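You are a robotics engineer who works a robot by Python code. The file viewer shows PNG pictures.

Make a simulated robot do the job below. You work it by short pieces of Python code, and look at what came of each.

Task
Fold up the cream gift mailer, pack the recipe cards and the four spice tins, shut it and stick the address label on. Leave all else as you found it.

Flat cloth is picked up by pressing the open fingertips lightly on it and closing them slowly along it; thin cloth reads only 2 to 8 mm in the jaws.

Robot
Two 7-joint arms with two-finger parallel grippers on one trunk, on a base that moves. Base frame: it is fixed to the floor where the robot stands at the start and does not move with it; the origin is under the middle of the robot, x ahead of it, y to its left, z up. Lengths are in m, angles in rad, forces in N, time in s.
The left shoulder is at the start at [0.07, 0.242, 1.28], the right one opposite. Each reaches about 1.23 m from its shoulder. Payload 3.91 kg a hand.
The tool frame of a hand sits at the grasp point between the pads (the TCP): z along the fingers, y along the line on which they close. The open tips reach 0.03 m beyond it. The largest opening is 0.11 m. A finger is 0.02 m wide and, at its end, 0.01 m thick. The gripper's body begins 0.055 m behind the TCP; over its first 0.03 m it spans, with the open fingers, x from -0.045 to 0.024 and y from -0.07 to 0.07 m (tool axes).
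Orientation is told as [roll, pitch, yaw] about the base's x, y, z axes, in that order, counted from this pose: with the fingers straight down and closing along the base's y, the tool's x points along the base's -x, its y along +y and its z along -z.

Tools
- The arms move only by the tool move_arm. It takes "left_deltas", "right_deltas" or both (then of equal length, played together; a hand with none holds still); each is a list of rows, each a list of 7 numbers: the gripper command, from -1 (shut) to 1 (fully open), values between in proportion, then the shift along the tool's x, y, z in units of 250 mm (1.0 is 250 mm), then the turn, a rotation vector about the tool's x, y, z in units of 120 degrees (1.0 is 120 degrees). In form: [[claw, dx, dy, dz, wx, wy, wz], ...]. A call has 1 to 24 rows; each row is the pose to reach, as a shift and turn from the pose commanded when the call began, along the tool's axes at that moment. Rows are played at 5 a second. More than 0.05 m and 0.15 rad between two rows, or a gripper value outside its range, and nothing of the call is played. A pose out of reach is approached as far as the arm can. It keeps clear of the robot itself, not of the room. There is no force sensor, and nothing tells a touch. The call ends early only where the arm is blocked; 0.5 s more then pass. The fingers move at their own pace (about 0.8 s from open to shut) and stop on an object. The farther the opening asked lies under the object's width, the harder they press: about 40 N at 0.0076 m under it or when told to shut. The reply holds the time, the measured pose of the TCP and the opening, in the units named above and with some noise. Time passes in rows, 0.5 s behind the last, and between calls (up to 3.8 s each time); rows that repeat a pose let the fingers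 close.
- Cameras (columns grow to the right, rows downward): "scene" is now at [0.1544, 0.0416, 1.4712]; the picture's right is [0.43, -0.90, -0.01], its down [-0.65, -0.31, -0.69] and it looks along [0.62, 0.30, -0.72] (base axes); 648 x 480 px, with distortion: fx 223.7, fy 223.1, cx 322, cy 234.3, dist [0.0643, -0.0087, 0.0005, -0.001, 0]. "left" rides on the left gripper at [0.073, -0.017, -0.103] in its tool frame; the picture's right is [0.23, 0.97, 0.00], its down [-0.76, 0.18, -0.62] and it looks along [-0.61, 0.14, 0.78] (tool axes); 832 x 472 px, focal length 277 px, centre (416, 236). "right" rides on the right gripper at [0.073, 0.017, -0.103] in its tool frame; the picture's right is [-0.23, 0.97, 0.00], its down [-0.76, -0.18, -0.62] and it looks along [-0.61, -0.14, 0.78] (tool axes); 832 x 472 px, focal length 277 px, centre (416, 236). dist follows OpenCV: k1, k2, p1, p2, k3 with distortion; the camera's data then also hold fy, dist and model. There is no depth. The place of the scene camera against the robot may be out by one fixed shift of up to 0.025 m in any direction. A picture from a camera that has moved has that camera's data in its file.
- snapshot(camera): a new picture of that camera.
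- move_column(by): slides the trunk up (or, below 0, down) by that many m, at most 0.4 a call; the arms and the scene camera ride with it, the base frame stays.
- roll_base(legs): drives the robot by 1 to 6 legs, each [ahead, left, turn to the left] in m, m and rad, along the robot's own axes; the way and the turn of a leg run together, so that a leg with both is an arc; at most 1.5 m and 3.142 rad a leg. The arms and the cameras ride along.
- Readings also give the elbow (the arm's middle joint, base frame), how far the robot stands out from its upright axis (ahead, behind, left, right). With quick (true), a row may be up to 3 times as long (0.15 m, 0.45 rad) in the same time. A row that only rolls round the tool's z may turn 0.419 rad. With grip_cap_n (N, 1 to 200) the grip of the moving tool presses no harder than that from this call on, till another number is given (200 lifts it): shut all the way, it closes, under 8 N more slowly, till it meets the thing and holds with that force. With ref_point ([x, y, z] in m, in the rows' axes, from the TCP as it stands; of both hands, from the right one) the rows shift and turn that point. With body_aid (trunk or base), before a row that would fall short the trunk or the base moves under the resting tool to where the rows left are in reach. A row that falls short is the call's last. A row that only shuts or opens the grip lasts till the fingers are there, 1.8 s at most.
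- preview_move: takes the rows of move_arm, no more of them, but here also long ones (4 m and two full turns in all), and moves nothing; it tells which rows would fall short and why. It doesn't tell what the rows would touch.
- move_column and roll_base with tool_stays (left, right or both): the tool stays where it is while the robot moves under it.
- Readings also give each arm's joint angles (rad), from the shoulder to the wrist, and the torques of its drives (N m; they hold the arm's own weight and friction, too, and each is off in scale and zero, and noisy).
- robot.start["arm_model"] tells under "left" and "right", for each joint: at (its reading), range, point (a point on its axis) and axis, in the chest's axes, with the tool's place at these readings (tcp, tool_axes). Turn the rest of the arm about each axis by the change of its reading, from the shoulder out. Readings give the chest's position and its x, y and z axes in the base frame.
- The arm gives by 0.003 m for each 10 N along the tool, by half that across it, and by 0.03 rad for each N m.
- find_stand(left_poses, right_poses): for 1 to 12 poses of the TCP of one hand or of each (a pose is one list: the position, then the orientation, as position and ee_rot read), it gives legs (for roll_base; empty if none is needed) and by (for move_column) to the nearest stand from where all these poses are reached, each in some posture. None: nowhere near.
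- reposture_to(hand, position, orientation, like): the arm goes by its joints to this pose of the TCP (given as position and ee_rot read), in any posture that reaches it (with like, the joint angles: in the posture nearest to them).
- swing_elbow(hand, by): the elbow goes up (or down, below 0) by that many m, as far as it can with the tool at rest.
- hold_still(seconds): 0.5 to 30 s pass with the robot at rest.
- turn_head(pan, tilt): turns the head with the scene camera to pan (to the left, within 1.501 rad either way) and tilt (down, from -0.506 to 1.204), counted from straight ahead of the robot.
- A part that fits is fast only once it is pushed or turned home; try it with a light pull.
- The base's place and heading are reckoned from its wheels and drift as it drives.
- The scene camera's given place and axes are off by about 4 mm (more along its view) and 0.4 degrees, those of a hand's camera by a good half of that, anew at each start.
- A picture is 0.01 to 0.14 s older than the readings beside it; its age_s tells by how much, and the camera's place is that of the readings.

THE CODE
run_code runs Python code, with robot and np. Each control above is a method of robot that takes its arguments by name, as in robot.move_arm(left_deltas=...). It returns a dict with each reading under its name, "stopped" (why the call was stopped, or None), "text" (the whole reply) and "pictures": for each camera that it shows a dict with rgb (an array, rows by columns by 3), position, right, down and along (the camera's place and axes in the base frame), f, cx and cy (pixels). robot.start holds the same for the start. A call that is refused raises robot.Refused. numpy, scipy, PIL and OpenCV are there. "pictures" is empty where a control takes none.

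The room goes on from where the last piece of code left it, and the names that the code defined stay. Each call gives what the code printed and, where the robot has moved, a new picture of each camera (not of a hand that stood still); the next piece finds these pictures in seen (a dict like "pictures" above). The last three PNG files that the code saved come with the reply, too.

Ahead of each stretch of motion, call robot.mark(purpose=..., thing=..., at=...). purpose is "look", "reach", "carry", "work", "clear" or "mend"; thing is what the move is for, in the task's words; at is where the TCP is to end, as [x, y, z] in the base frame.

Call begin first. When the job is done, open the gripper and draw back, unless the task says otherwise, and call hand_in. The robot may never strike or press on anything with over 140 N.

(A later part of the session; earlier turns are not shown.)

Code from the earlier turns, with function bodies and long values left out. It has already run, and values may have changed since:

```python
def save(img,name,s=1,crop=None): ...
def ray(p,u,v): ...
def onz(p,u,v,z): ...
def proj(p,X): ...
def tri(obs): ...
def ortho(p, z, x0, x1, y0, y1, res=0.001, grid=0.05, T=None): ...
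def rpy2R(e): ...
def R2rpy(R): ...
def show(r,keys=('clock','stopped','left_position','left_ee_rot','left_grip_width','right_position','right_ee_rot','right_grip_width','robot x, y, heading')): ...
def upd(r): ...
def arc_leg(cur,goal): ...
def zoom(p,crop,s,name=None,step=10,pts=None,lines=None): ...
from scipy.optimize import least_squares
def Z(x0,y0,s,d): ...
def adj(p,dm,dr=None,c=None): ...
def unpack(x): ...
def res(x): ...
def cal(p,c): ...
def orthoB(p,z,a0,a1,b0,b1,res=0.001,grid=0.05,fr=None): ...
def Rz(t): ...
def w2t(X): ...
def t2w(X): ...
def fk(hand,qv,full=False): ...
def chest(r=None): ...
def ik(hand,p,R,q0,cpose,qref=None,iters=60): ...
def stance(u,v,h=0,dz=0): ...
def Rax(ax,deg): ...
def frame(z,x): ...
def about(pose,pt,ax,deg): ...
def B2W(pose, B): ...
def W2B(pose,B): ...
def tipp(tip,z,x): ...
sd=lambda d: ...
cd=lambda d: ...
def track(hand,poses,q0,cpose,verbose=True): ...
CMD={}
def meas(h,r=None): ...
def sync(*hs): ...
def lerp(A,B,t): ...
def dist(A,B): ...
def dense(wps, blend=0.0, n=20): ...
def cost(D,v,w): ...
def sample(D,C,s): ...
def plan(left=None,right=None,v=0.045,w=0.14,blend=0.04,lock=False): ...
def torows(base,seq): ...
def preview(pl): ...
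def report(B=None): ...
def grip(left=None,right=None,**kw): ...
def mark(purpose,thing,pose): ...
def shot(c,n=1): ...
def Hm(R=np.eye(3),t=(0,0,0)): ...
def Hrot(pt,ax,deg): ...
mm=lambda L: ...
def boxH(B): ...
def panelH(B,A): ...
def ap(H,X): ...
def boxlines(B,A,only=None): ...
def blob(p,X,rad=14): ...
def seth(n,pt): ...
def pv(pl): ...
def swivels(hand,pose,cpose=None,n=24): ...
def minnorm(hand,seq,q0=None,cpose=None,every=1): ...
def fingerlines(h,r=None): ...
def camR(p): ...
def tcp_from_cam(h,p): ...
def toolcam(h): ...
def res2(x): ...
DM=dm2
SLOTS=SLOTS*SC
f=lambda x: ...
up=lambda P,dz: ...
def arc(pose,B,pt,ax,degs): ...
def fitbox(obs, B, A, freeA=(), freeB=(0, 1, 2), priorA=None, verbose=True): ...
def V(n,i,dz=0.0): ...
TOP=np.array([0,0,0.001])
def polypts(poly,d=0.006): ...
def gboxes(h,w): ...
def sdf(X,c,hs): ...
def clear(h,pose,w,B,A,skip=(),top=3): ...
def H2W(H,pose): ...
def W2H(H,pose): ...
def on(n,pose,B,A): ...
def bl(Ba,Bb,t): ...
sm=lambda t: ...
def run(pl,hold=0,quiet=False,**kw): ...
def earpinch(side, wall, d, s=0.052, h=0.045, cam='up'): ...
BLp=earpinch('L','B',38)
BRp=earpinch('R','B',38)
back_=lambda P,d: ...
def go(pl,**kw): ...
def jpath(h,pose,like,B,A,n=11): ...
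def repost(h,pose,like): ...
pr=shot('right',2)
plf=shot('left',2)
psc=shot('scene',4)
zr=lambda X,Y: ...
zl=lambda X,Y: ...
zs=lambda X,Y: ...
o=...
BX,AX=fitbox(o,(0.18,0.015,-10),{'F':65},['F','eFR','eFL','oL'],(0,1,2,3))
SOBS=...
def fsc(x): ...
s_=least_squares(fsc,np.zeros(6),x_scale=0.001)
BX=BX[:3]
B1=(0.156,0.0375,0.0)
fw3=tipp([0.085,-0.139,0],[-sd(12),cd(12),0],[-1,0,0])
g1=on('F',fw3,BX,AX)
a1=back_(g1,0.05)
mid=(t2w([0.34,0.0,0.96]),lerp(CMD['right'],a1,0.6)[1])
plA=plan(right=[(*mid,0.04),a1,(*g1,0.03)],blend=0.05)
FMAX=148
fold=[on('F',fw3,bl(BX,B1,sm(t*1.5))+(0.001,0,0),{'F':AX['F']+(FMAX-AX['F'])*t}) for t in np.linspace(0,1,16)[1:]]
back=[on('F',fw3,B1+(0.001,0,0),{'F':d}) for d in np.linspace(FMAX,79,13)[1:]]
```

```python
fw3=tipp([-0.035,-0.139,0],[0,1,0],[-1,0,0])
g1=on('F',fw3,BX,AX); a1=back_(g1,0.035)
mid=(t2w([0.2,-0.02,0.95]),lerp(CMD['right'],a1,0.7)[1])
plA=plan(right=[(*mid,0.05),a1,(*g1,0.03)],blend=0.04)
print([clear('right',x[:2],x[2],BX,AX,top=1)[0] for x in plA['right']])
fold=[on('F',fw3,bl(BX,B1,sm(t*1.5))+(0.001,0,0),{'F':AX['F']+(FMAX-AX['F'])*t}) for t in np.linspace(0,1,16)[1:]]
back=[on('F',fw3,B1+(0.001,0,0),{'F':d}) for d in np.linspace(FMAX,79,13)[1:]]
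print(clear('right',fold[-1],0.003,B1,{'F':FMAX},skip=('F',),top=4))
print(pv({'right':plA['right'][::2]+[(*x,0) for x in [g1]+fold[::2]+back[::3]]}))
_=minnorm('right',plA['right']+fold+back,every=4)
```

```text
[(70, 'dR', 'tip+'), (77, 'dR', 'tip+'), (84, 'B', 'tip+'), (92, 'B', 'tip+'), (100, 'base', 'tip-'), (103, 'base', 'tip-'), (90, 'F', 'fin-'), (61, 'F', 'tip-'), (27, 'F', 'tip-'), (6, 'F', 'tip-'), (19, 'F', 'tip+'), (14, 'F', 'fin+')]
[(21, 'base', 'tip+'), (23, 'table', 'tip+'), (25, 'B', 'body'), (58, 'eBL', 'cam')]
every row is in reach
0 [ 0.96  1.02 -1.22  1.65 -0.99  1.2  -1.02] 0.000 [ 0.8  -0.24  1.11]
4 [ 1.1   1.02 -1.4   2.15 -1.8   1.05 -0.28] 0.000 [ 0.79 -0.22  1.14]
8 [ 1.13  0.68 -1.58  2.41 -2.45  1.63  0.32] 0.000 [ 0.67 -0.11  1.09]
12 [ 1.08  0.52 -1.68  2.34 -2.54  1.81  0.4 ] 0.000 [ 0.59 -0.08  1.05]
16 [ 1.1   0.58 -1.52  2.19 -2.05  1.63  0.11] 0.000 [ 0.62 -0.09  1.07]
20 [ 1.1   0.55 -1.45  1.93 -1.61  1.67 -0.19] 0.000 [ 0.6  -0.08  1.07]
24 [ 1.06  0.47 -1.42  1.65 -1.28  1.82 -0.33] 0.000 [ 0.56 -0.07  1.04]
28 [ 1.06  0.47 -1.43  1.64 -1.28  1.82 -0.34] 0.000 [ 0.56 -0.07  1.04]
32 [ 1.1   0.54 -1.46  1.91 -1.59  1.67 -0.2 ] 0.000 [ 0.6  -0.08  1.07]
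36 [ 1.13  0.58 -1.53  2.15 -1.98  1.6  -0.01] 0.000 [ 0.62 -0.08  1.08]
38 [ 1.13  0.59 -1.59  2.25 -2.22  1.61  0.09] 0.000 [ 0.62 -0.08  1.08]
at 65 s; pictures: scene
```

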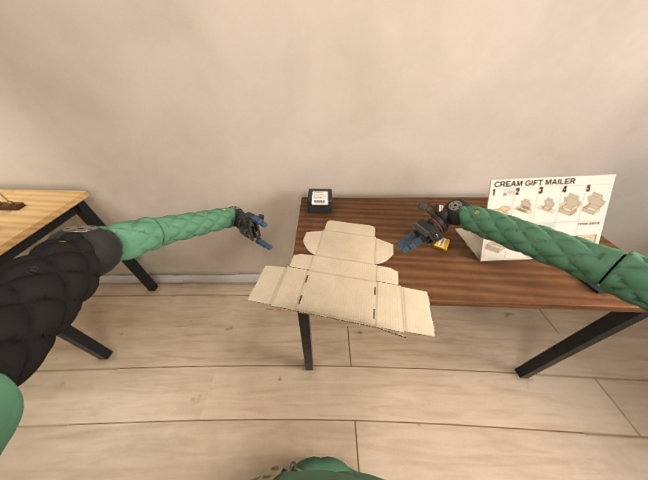

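```python
a1=back_(g1,0.05); mid=(t2w([0.19,-0.04,0.96]),lerp(CMD['right'],a1,0.7)[1])
plA=plan(right=[(*mid,0.05),a1,(*g1,0.035)],blend=0.025)
print(min(clear('right',x[:2],x[2],BX,AX,top=1)[0] for x in plA['right']))
mark('mend','front wall of the mailer',g1)
go(plA,quiet=True)
pg=shot('right')
grip(right=0.0)
mark('mend','front wall of the mailer',back[-1])
go(plan(right=fold,v=0.03,w=0.13,blend=0),hold=5)
pb=shot('right')
go(plan(right=back,w=0.14,blend=0),quiet=True)
grip(right=0.04)
pr=shot('right',2); plf=shot('left',2); psc=shot('scene',3)
zoom(pb,(0,0,832,472),1.5,'a.png',lines=boxlines(B1,{'F':FMAX}))
zoom(pr,(0,0,832,472),2,'b.png',lines=boxlines(B1,{'F':78}))
zoom(plf,(250,0,470,290),4,'c.png',lines=boxlines(B1,{'F':78}))
```

```text
(16, 'F', 'fin+')
left tcp(table) [-0.1204  0.244   0.8699] err mm [-1.6 -0.2 -1.1] deg [-0.2 -0.  -0. ] grip 0.1099 q [ 1.2   0.58 -1.71  0.93 -0.19  1.82 -0.48] tau [52.19, 8.99, 19.42, 4.2, 1.64, 0.57, -0.39] elbow [-0.4  -0.08  1.1 ]
right tcp(table) [ 0.1111 -0.1083  0.8748] err mm [-0.8 -0.3 -0.8] deg [ 0.2 -0.1  0.1] grip 0.0026 q [ 1.3   0.43 -1.95  2.37 -2.55  1.78  0.65] tau [38.69, -0.44, 13.97, 7.58, -0.49, 0.37, -0.07] elbow [ 0.55 -0.02  1.13]
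clock 69.6 chest z 1.2794
left tcp(table) [-0.1205  0.2442  0.8698] err mm [-1.7 -0.1 -1.2] deg [-0.2 -0.1  0.1] grip 0.1099 q [ 1.2   0.58 -1.71  0.93 -0.19  1.82 -0.48] tau [53.19, 9.24, 19.92, 3.98, 1.59, 0.6, -0.22] elbow [-0.4  -0.08  1.1 ]
right tcp(table) [0.1213 0.0329 0.8508] err mm [0.3 2.1 2.3] deg [ 0.1  0.1 -0.2] grip 0.0026 q [ 1.2   0.44 -1.66  1.54 -1.    1.76 -0.44] tau [43.04, 0.31, 14.48, 1.45, -0.58, -0.08, -0.49] elbow [ 0.55 -0.04  1.09]
clock 73.5 chest z 1.2799
left tcp(table) [-0.1206  0.2442  0.8699] err mm [-1.8 -0.  -1.1] deg [-0.2 -0.1  0.1] grip 0.1099 q [ 1.2   0.59 -1.71  0.94 -0.19  1.82 -0.48] tau [51.85, 8.9, 19.99, 4.59, 1.62, 0.71, -0.33] elbow [-0.4  -0.08  1.1 ]
right tcp(table) [ 0.1214 -0.0604  0.8878] err mm [ 0.4  0.1 -0.4] deg [ 0.1  0.2 -0.1] grip 0.0403 q [ 1.38  0.56 -1.83  2.28 -2.14  1.44  0.23] tau [38.97, 1.73, 16.0, 4.72, 0.09, 0.05, -0.4] elbow [ 0.61 -0.04  1.18]
clock 76.8 chest z 1.2771
at 77 s; pictures: scene, right, a.png, b.png, c.png
```

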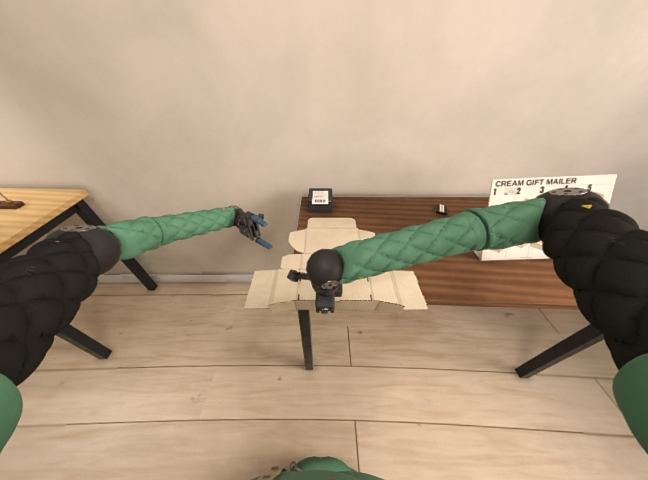

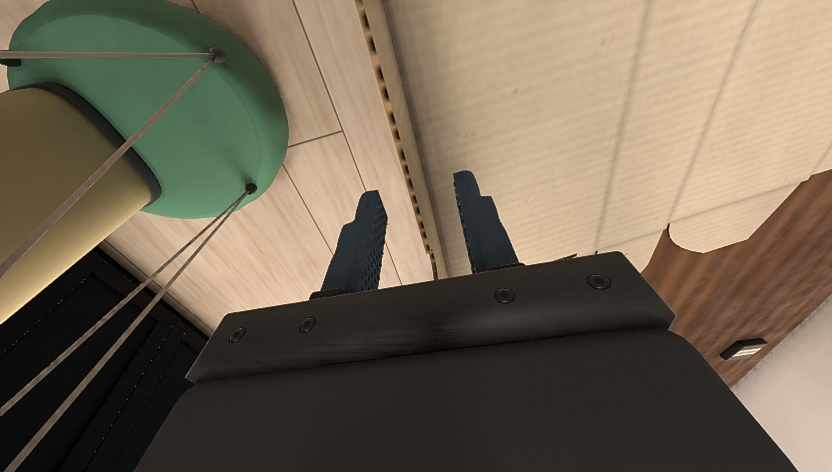

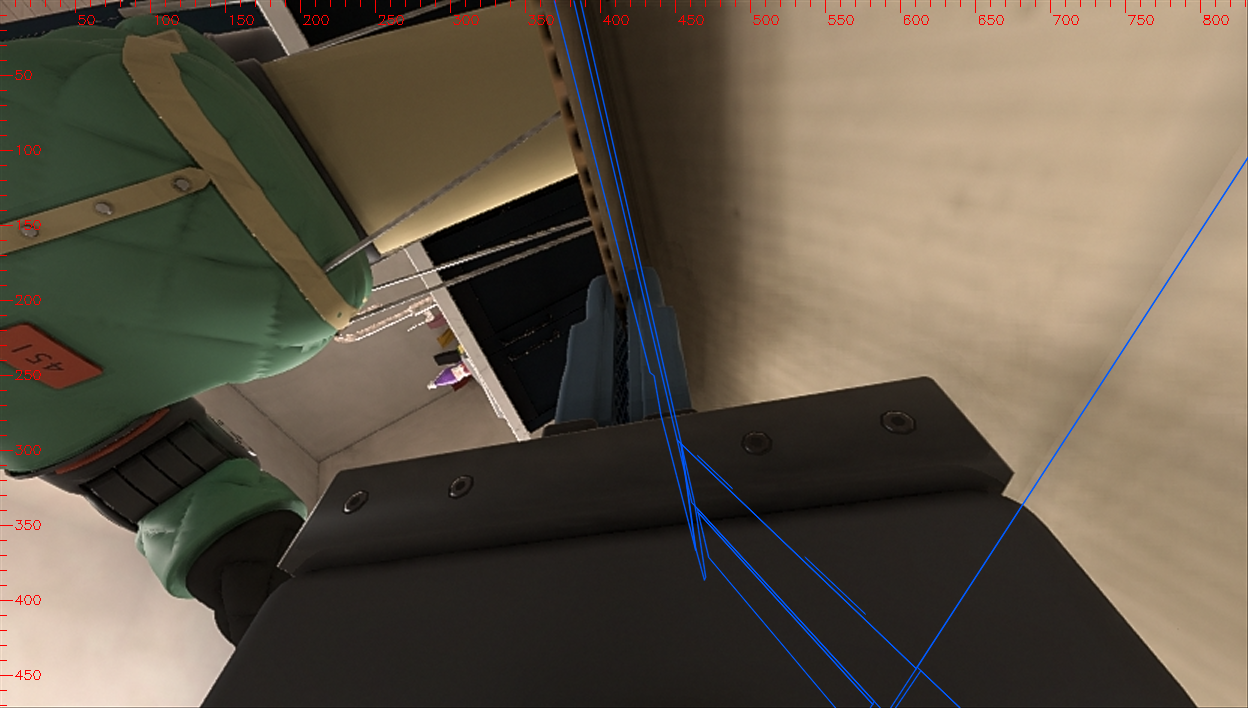

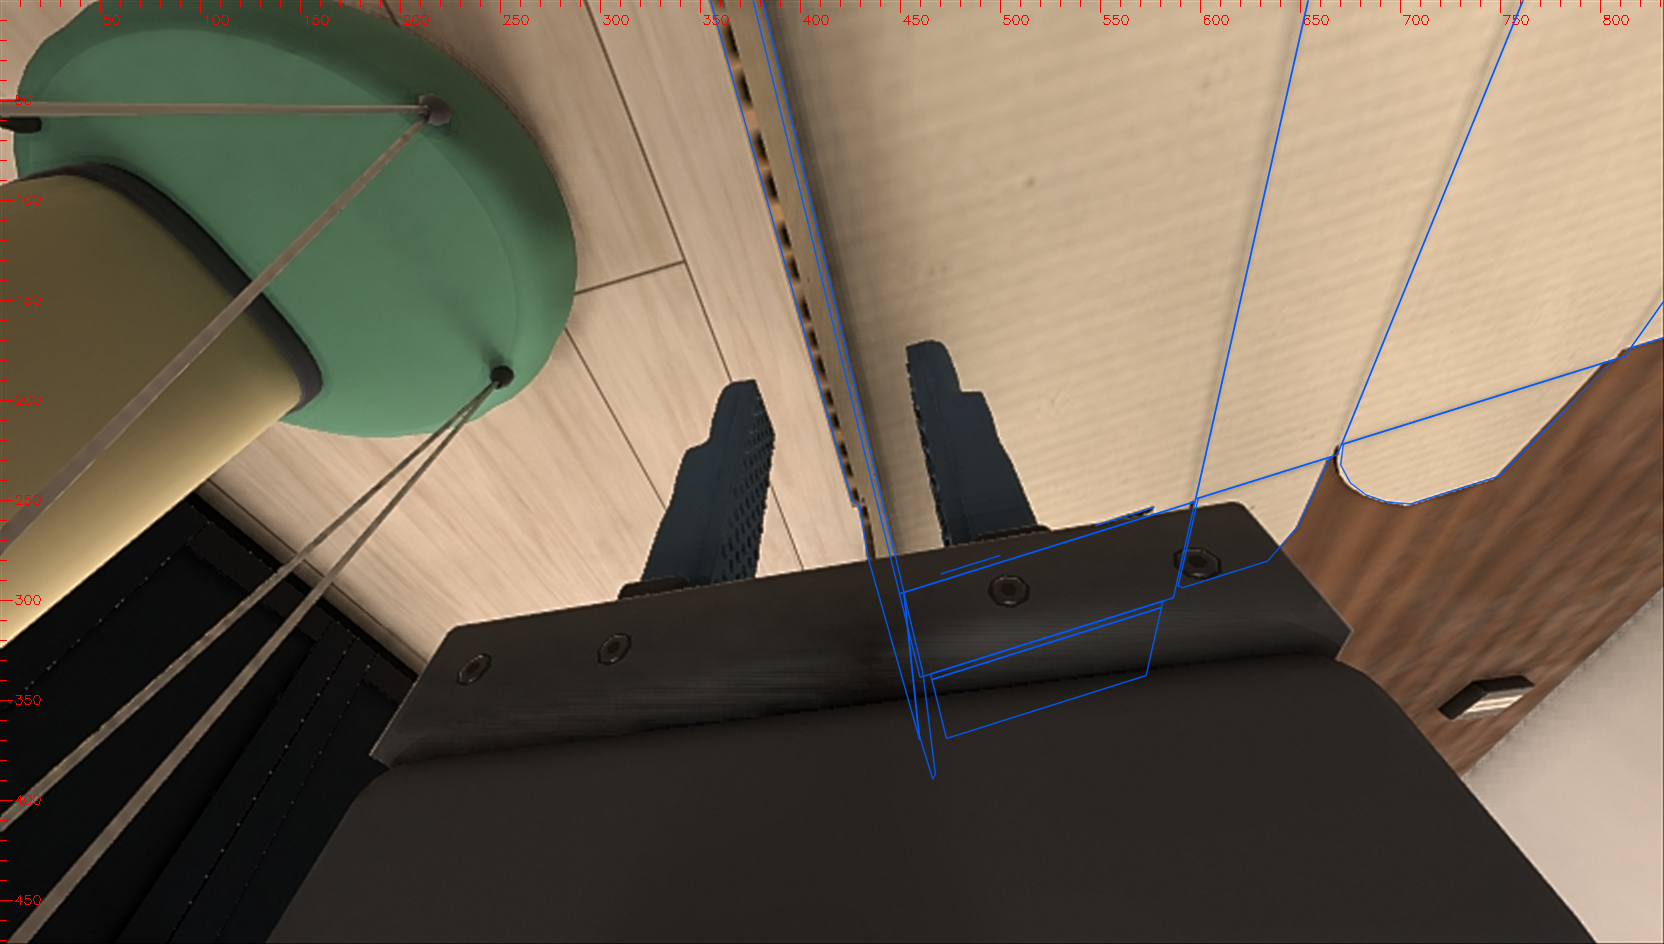

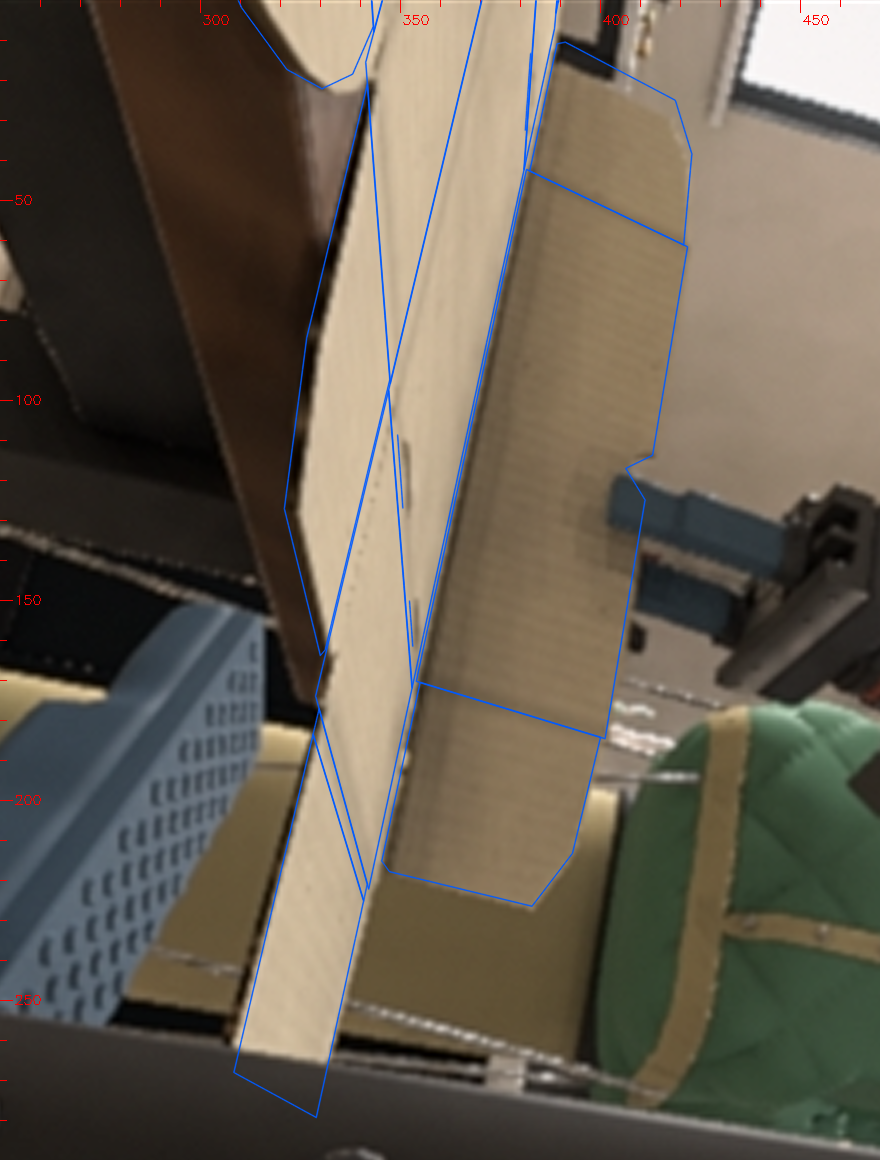

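```python
BX=(0.156,0.038,0.0); AX={'F':78,'eFR':-8}
Lg=on('eBL',BLp,BX,AX); Lg=(Lg[0]+[0,0,0.0015],Lg[1])
Rw=back_(on('eBR',BRp,BX,{**AX,'B':70}),0.075)
mid=(t2w([0.3,0.03,0.96]),lerp(CMD['right'],Rw,0.5)[1])
pl=plan(left=[(*back_(Lg,0.06),0.045),(*Lg,0.035)],right=[(*back_(CMD['right'],0.045),0.04),mid,Rw],blend=0.03)
for h in pl: print(h,[clear(h,x[:2],x[2],BX,AX,top=1)[0] for x in pl[h]])
print(min(clear('right',Rw,0.04,BX,{**AX,'B':b},top=1) for b in range(0,151,10)))
mark('reach','left back ear of the mailer',Lg)
go(pl)
plf=shot('left',2); pr=shot('right',2)
zoom(plf,(250,0,560,300),4,'a.png',lines=boxlines(BX,AX)+fingerlines('left'))
zoom(pr,(0,0,832,472),2,'b.png',lines=boxlines(BX,AX))
```

```text
left [(62, 'eBL', 'tip-'), (56, 'eBL', 'tip-'), (51, 'eBL', 'tip-'), (46, 'eBL', 'tip-'), (41, 'eBL', 'tip-'), (34, 'eBL', 'tip-'), (26, 'eBL', 'tip-'), (18, 'eBL', 'tip-'), (17, 'eBL', 'tip-'), (15, 'eBL', 'fin-'), (15, 'eBL', 'fin-')]
right [(18, 'F', 'tip-'), (25, 'F', 'tip-'), (28, 'F', 'tip-'), (39, 'F', 'tip-'), (55, 'F', 'tip-'), (74, 'F', 'tip-'), (96, 'eFR', 'tip-'), (98, 'oR', 'tip+'), (85, 'eBR', 'tip+'), (74, 'table', 'tip+'), (69, 'table', 'tip+')]
[(45, 'eBR', 'tip+')]
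left tcp(table) [-0.045   0.1839  0.8046] err mm [-0.7  1.2  2.1] deg [ 0.1  0.1 -0.2] grip 0.0351 q [ 1.12  0.57 -1.73  1.07 -0.22  1.65 -0.54] tau [50.38, 9.12, 20.35, 5.4, 1.62, 0.73, -0.45] elbow [-0.39 -0.09  1.07]
right tcp(table) [0.4156 0.1554 0.9048] err mm [ 0.1 -1.3  0.7] deg [-0.2 -0.  -0.1] grip 0.0403 q [ 1.15  1.05 -1.47  1.62 -0.8   1.14 -1.17] tau [39.15, 12.84, 20.2, 3.94, 0.82, 0.05, -0.33] elbow [ 0.8  -0.23  1.16]
clock 80.5 chest z 1.2785
at 81 s; pictures: scene, right, left, a.png, b.png
```

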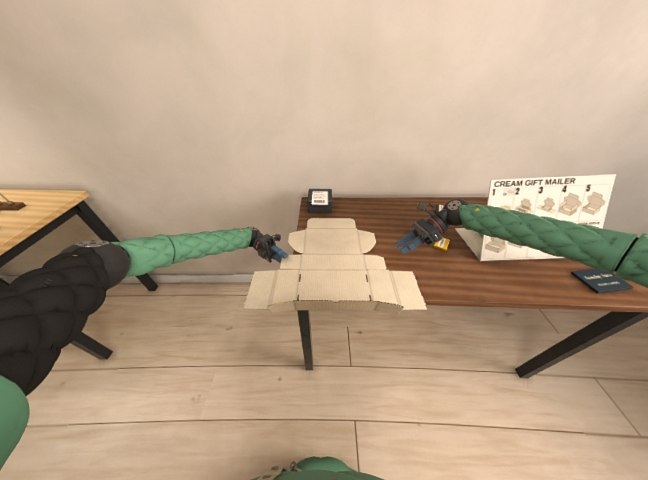

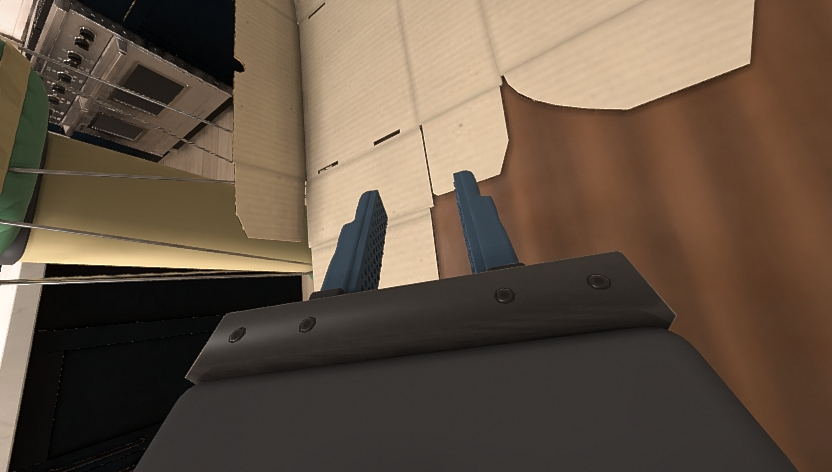

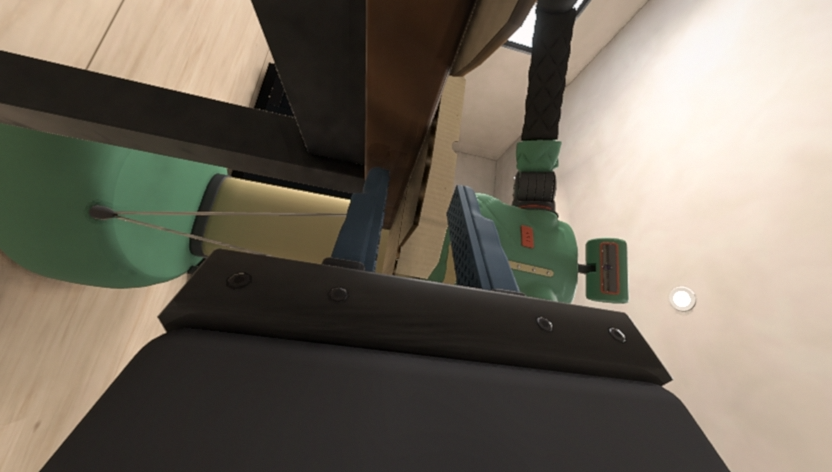

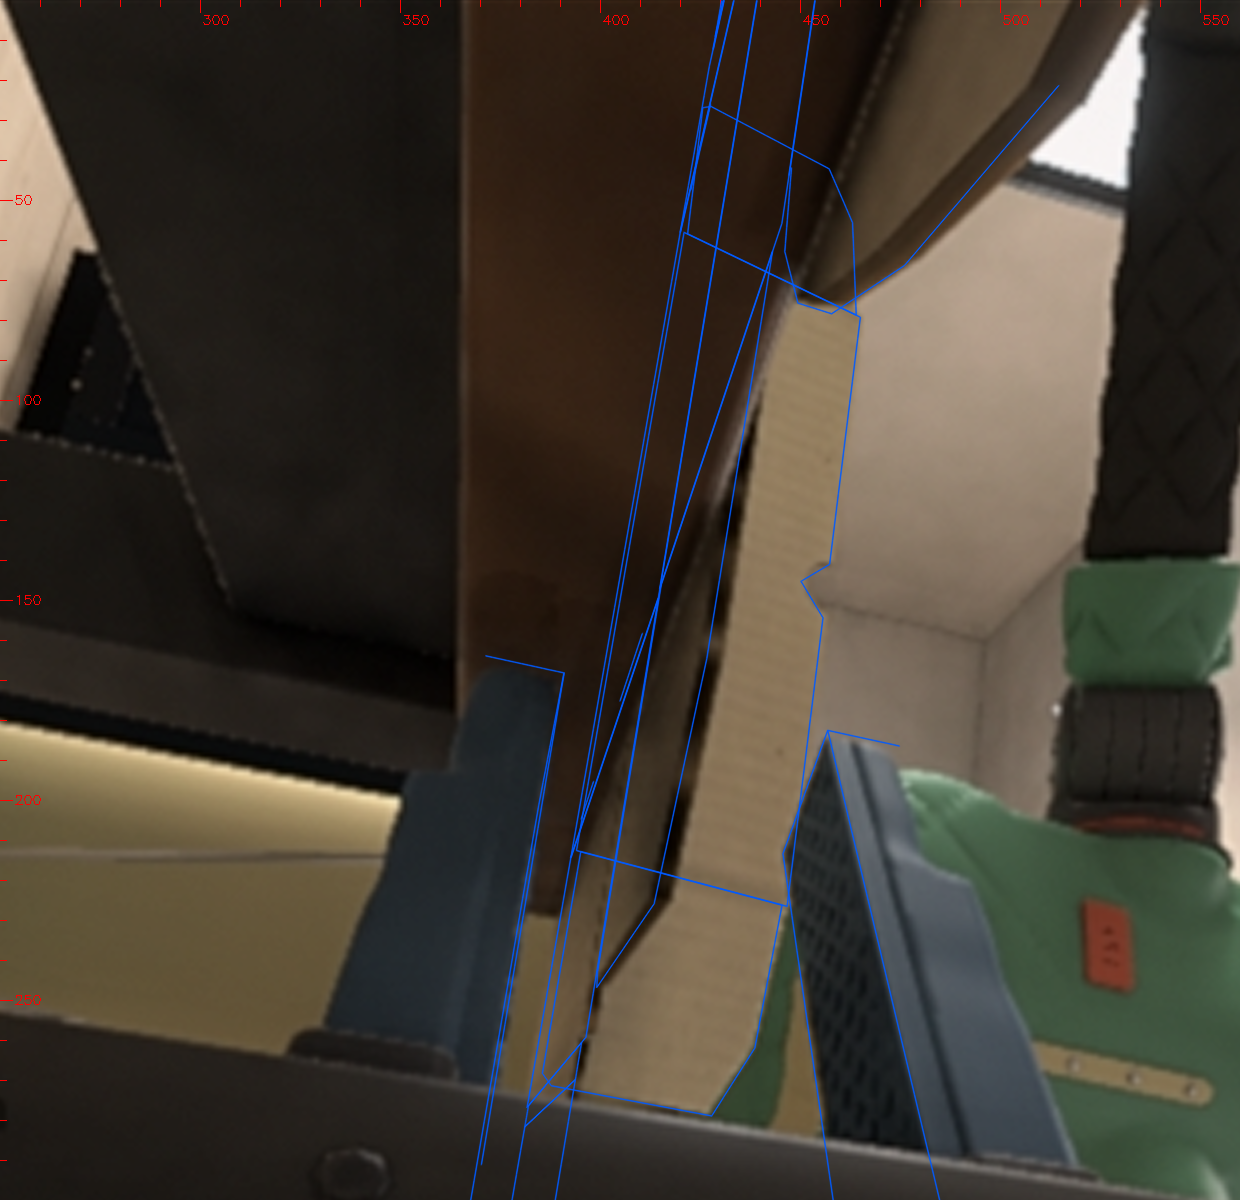

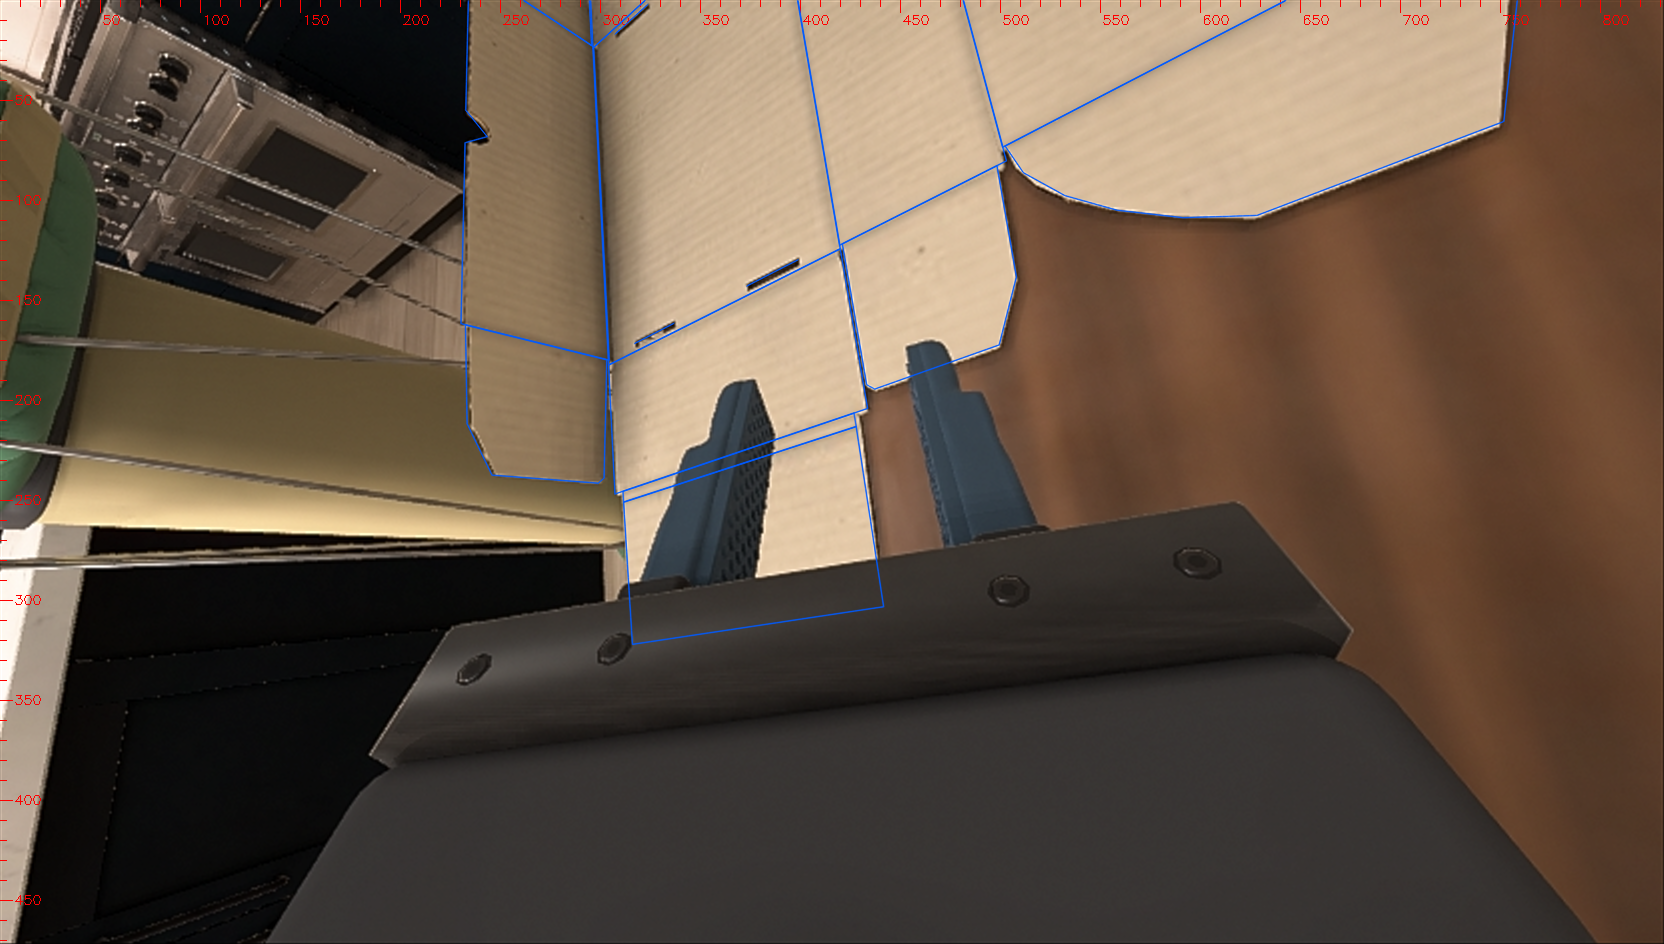

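```python
grip(left=0.0,quiet=True)
def Lb(b,e=0,dz=0.0015): P_=on('eBL',BLp,BX,{'B':b,'eBL':e}); return (P_[0]+[0,0,dz],P_[1])
wp=[Lb(b,dz=0.0015-0.001*b/95) for b in np.linspace(0,95,20)[1:]]
mark('work','back wall of the mailer',Lb(145))
go(plan(left=wp,w=0.11,blend=0))
pr=shot('right',2); psc=shot('scene',3)
zoom(psc,(220,150,470,350),5,'a.png',lines=boxlines(BX,{**AX,'B':95}))
zoom(pr,(0,0,832,472),2,'b.png',lines=boxlines(BX,{**AX,'B':95}))
```

```text
left tcp(table) [-0.0458  0.1127  0.8654] err mm [-1.4 -1.   0.7] deg [-0.4  0.3  0.1] grip 0.0023 q [ 1.22  0.98 -1.69  1.87 -1.06  0.58 -1.21] tau [37.32, 11.76, 23.44, 9.63, 0.48, 0.04, -0.56] elbow [-0.56 -0.2   1.16]
right tcp(table) [0.4152 0.1553 0.905 ] err mm [-0.3 -1.3  0.9] deg [-0.2 -0.  -0. ] grip 0.0403 q [ 1.14  1.04 -1.47  1.61 -0.8   1.15 -1.17] tau [39.63, 13.76, 18.8, 2.82, 0.78, -0.06, -0.17] elbow [ 0.8  -0.23  1.16]
clock 85.5 chest z 1.2812
at 86 s; pictures: scene, left, a.png, b.png
```

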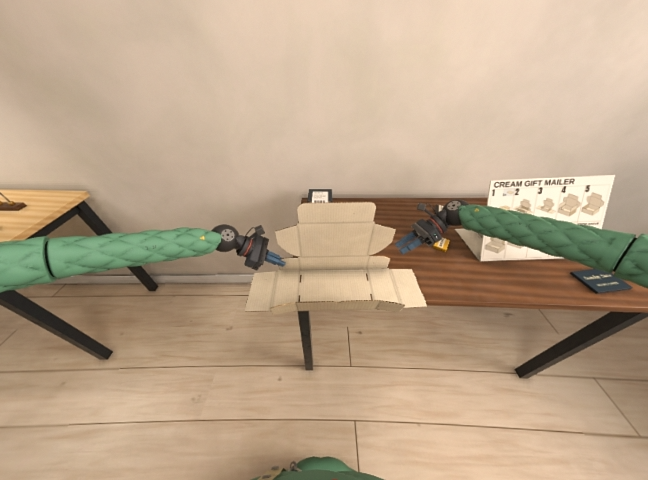

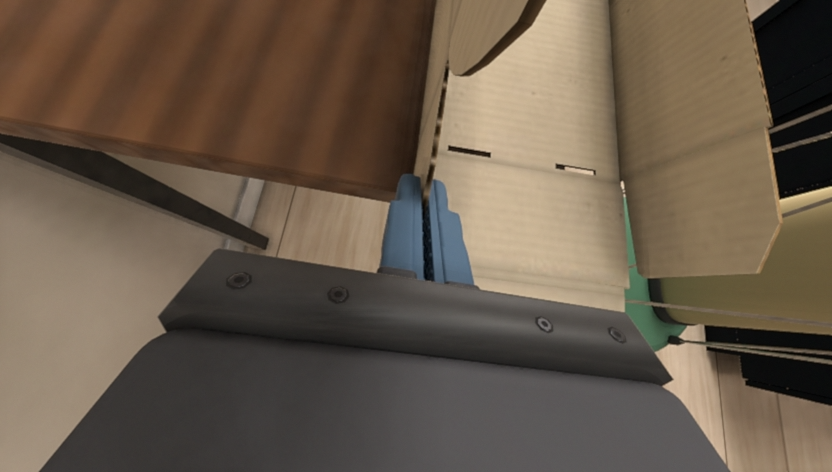

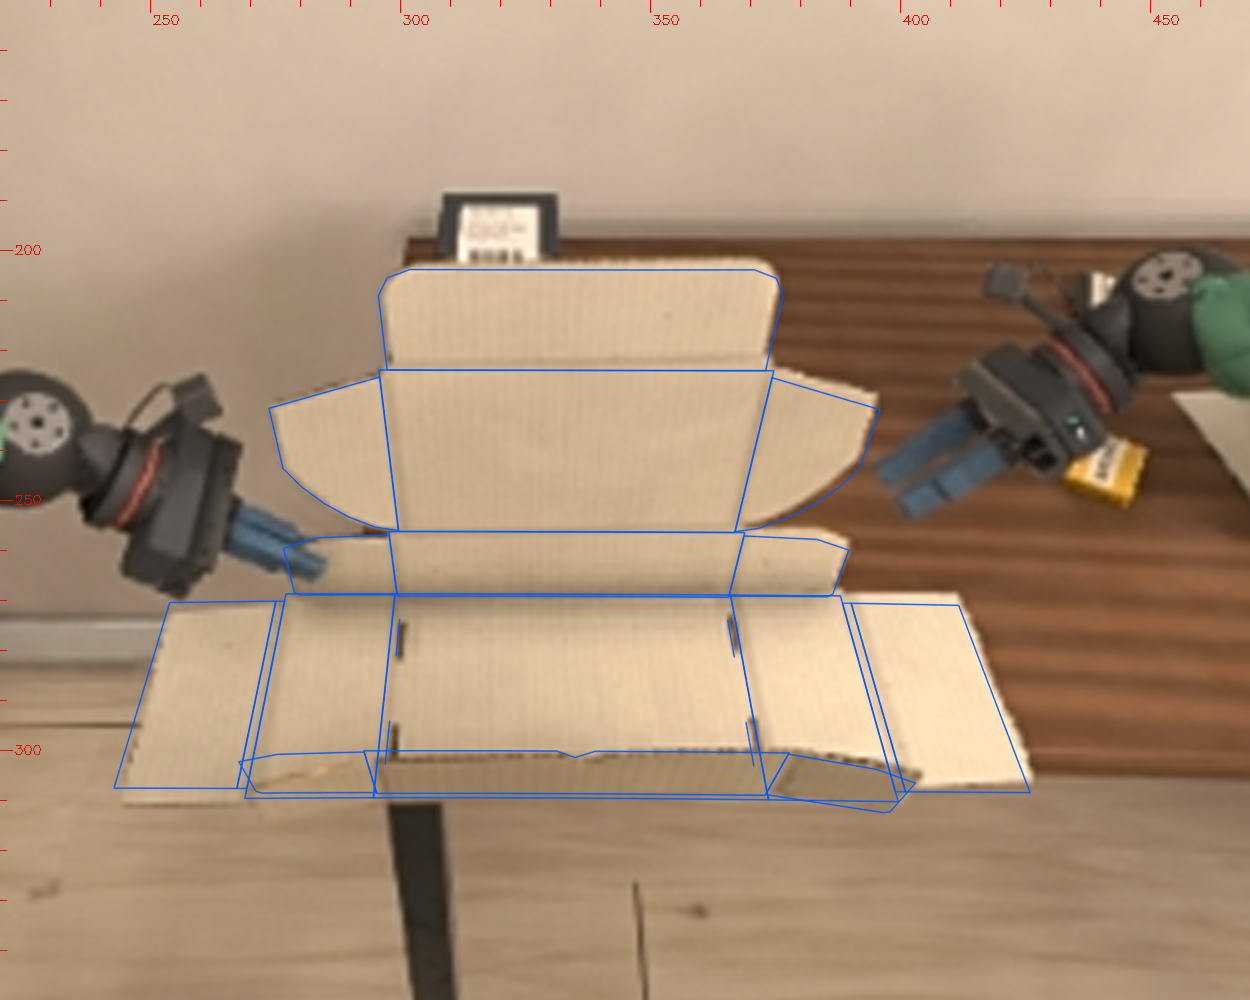

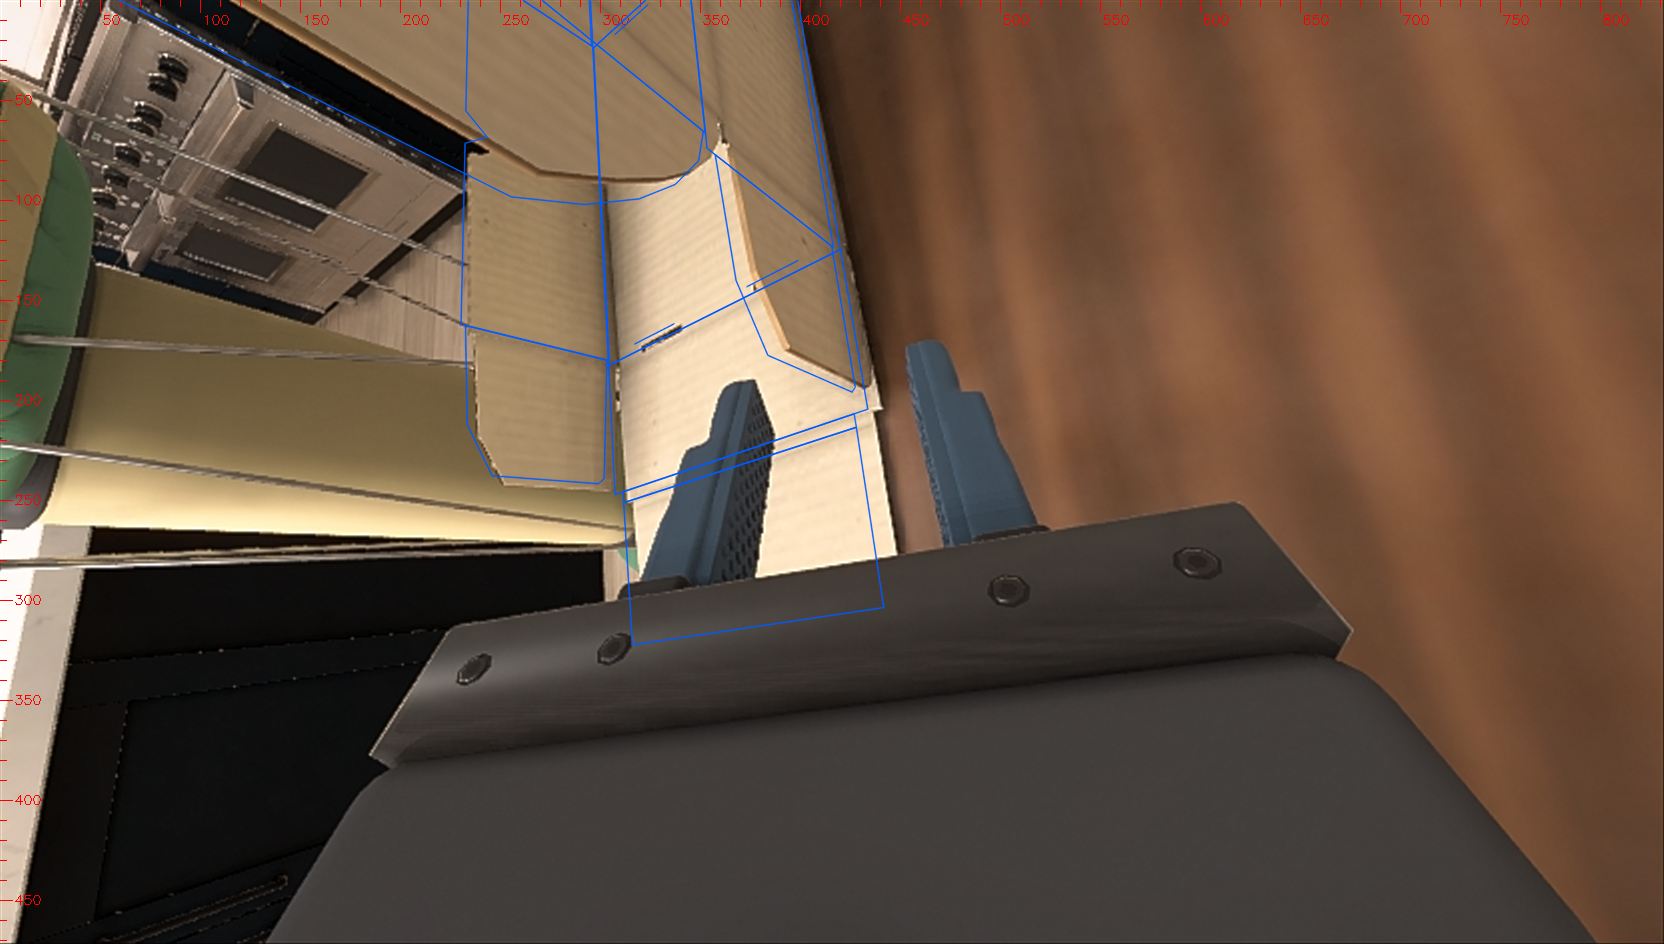

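```python
wp=[Lb(b,dz=0.0005+0.002*(b-95)/52) for b in np.linspace(95,147,12)[1:]]
print(clear('left',wp[-1],0.003,BX,{**AX,'B':147},skip=('eBL',)))
go(plan(left=wp,w=0.10,blend=0),hold=5)
pa=shot('scene',2); pb=shot('right')
wp=[Lb(b,dz=0.0005+0.002*max(0,b-95)/52) for b in np.linspace(147,72,14)[1:]]
go(plan(left=wp,w=0.12,blend=0))
pr=shot('right',2); psc=shot('scene',3); plf=shot('left',2)
zoom(pa,(220,150,470,350),4,'a.png',lines=boxlines(BX,{**AX,'B':147}))
zoom(psc,(220,150,470,350),5,'b.png',lines=boxlines(BX,{**AX,'B':72}))
zoom(pr,(0,0,832,472),2,'c.png',lines=boxlines(BX,{**AX,'B':72}))
```

```text
[(-2, 'iL', 'body'), (12, 'oL', 'tip+'), (15, 'sL', 'fin+')]
left tcp(table) [-0.0456  0.0656  0.8427] err mm [-1.3 -0.3  4.6] deg [-1.5 -0.7 -0.2] grip 0.0038 q [ 0.7   1.06 -1.31  2.05 -2.28  0.09 -0.98] tau [19.44, 21.27, 8.17, 12.42, -0.53, 1.24, -1.02] elbow [-0.59 -0.31  1.06]
right tcp(table) [0.4139 0.1553 0.9049] err mm [-1.5 -1.4  0.8] deg [-0.2 -0.   0. ] grip 0.0403 q [ 1.14  1.04 -1.47  1.61 -0.8   1.15 -1.17] tau [39.31, 12.99, 18.63, 2.18, 0.7, 0.15, -0.14] elbow [ 0.8  -0.23  1.16]
clock 88.8 chest z 1.2793
left tcp(table) [-0.0454  0.1392  0.8621] err mm [-1.   0.4  0.2] deg [-0.2 -0.1 -0.2] grip 0.0022 q [ 1.14  0.89 -1.55  1.69 -0.9   0.92 -1.06] tau [41.14, 12.19, 25.97, 9.2, 1.6, 0.28, -0.4] elbow [-0.53 -0.17  1.13]
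right tcp(table) [0.4144 0.1555 0.9047] err mm [-1.1 -1.2  0.6] deg [-0.2 -0.  -0. ] grip 0.0403 q [ 1.14  1.04 -1.47  1.62 -0.8   1.15 -1.17] tau [38.59, 13.41, 19.43, 2.12, 0.84, -0.17, -0.42] elbow [ 0.8  -0.23  1.16]
clock 91.6 chest z 1.281
at 92 s; pictures: scene, left, a.png, b.png, c.png
```

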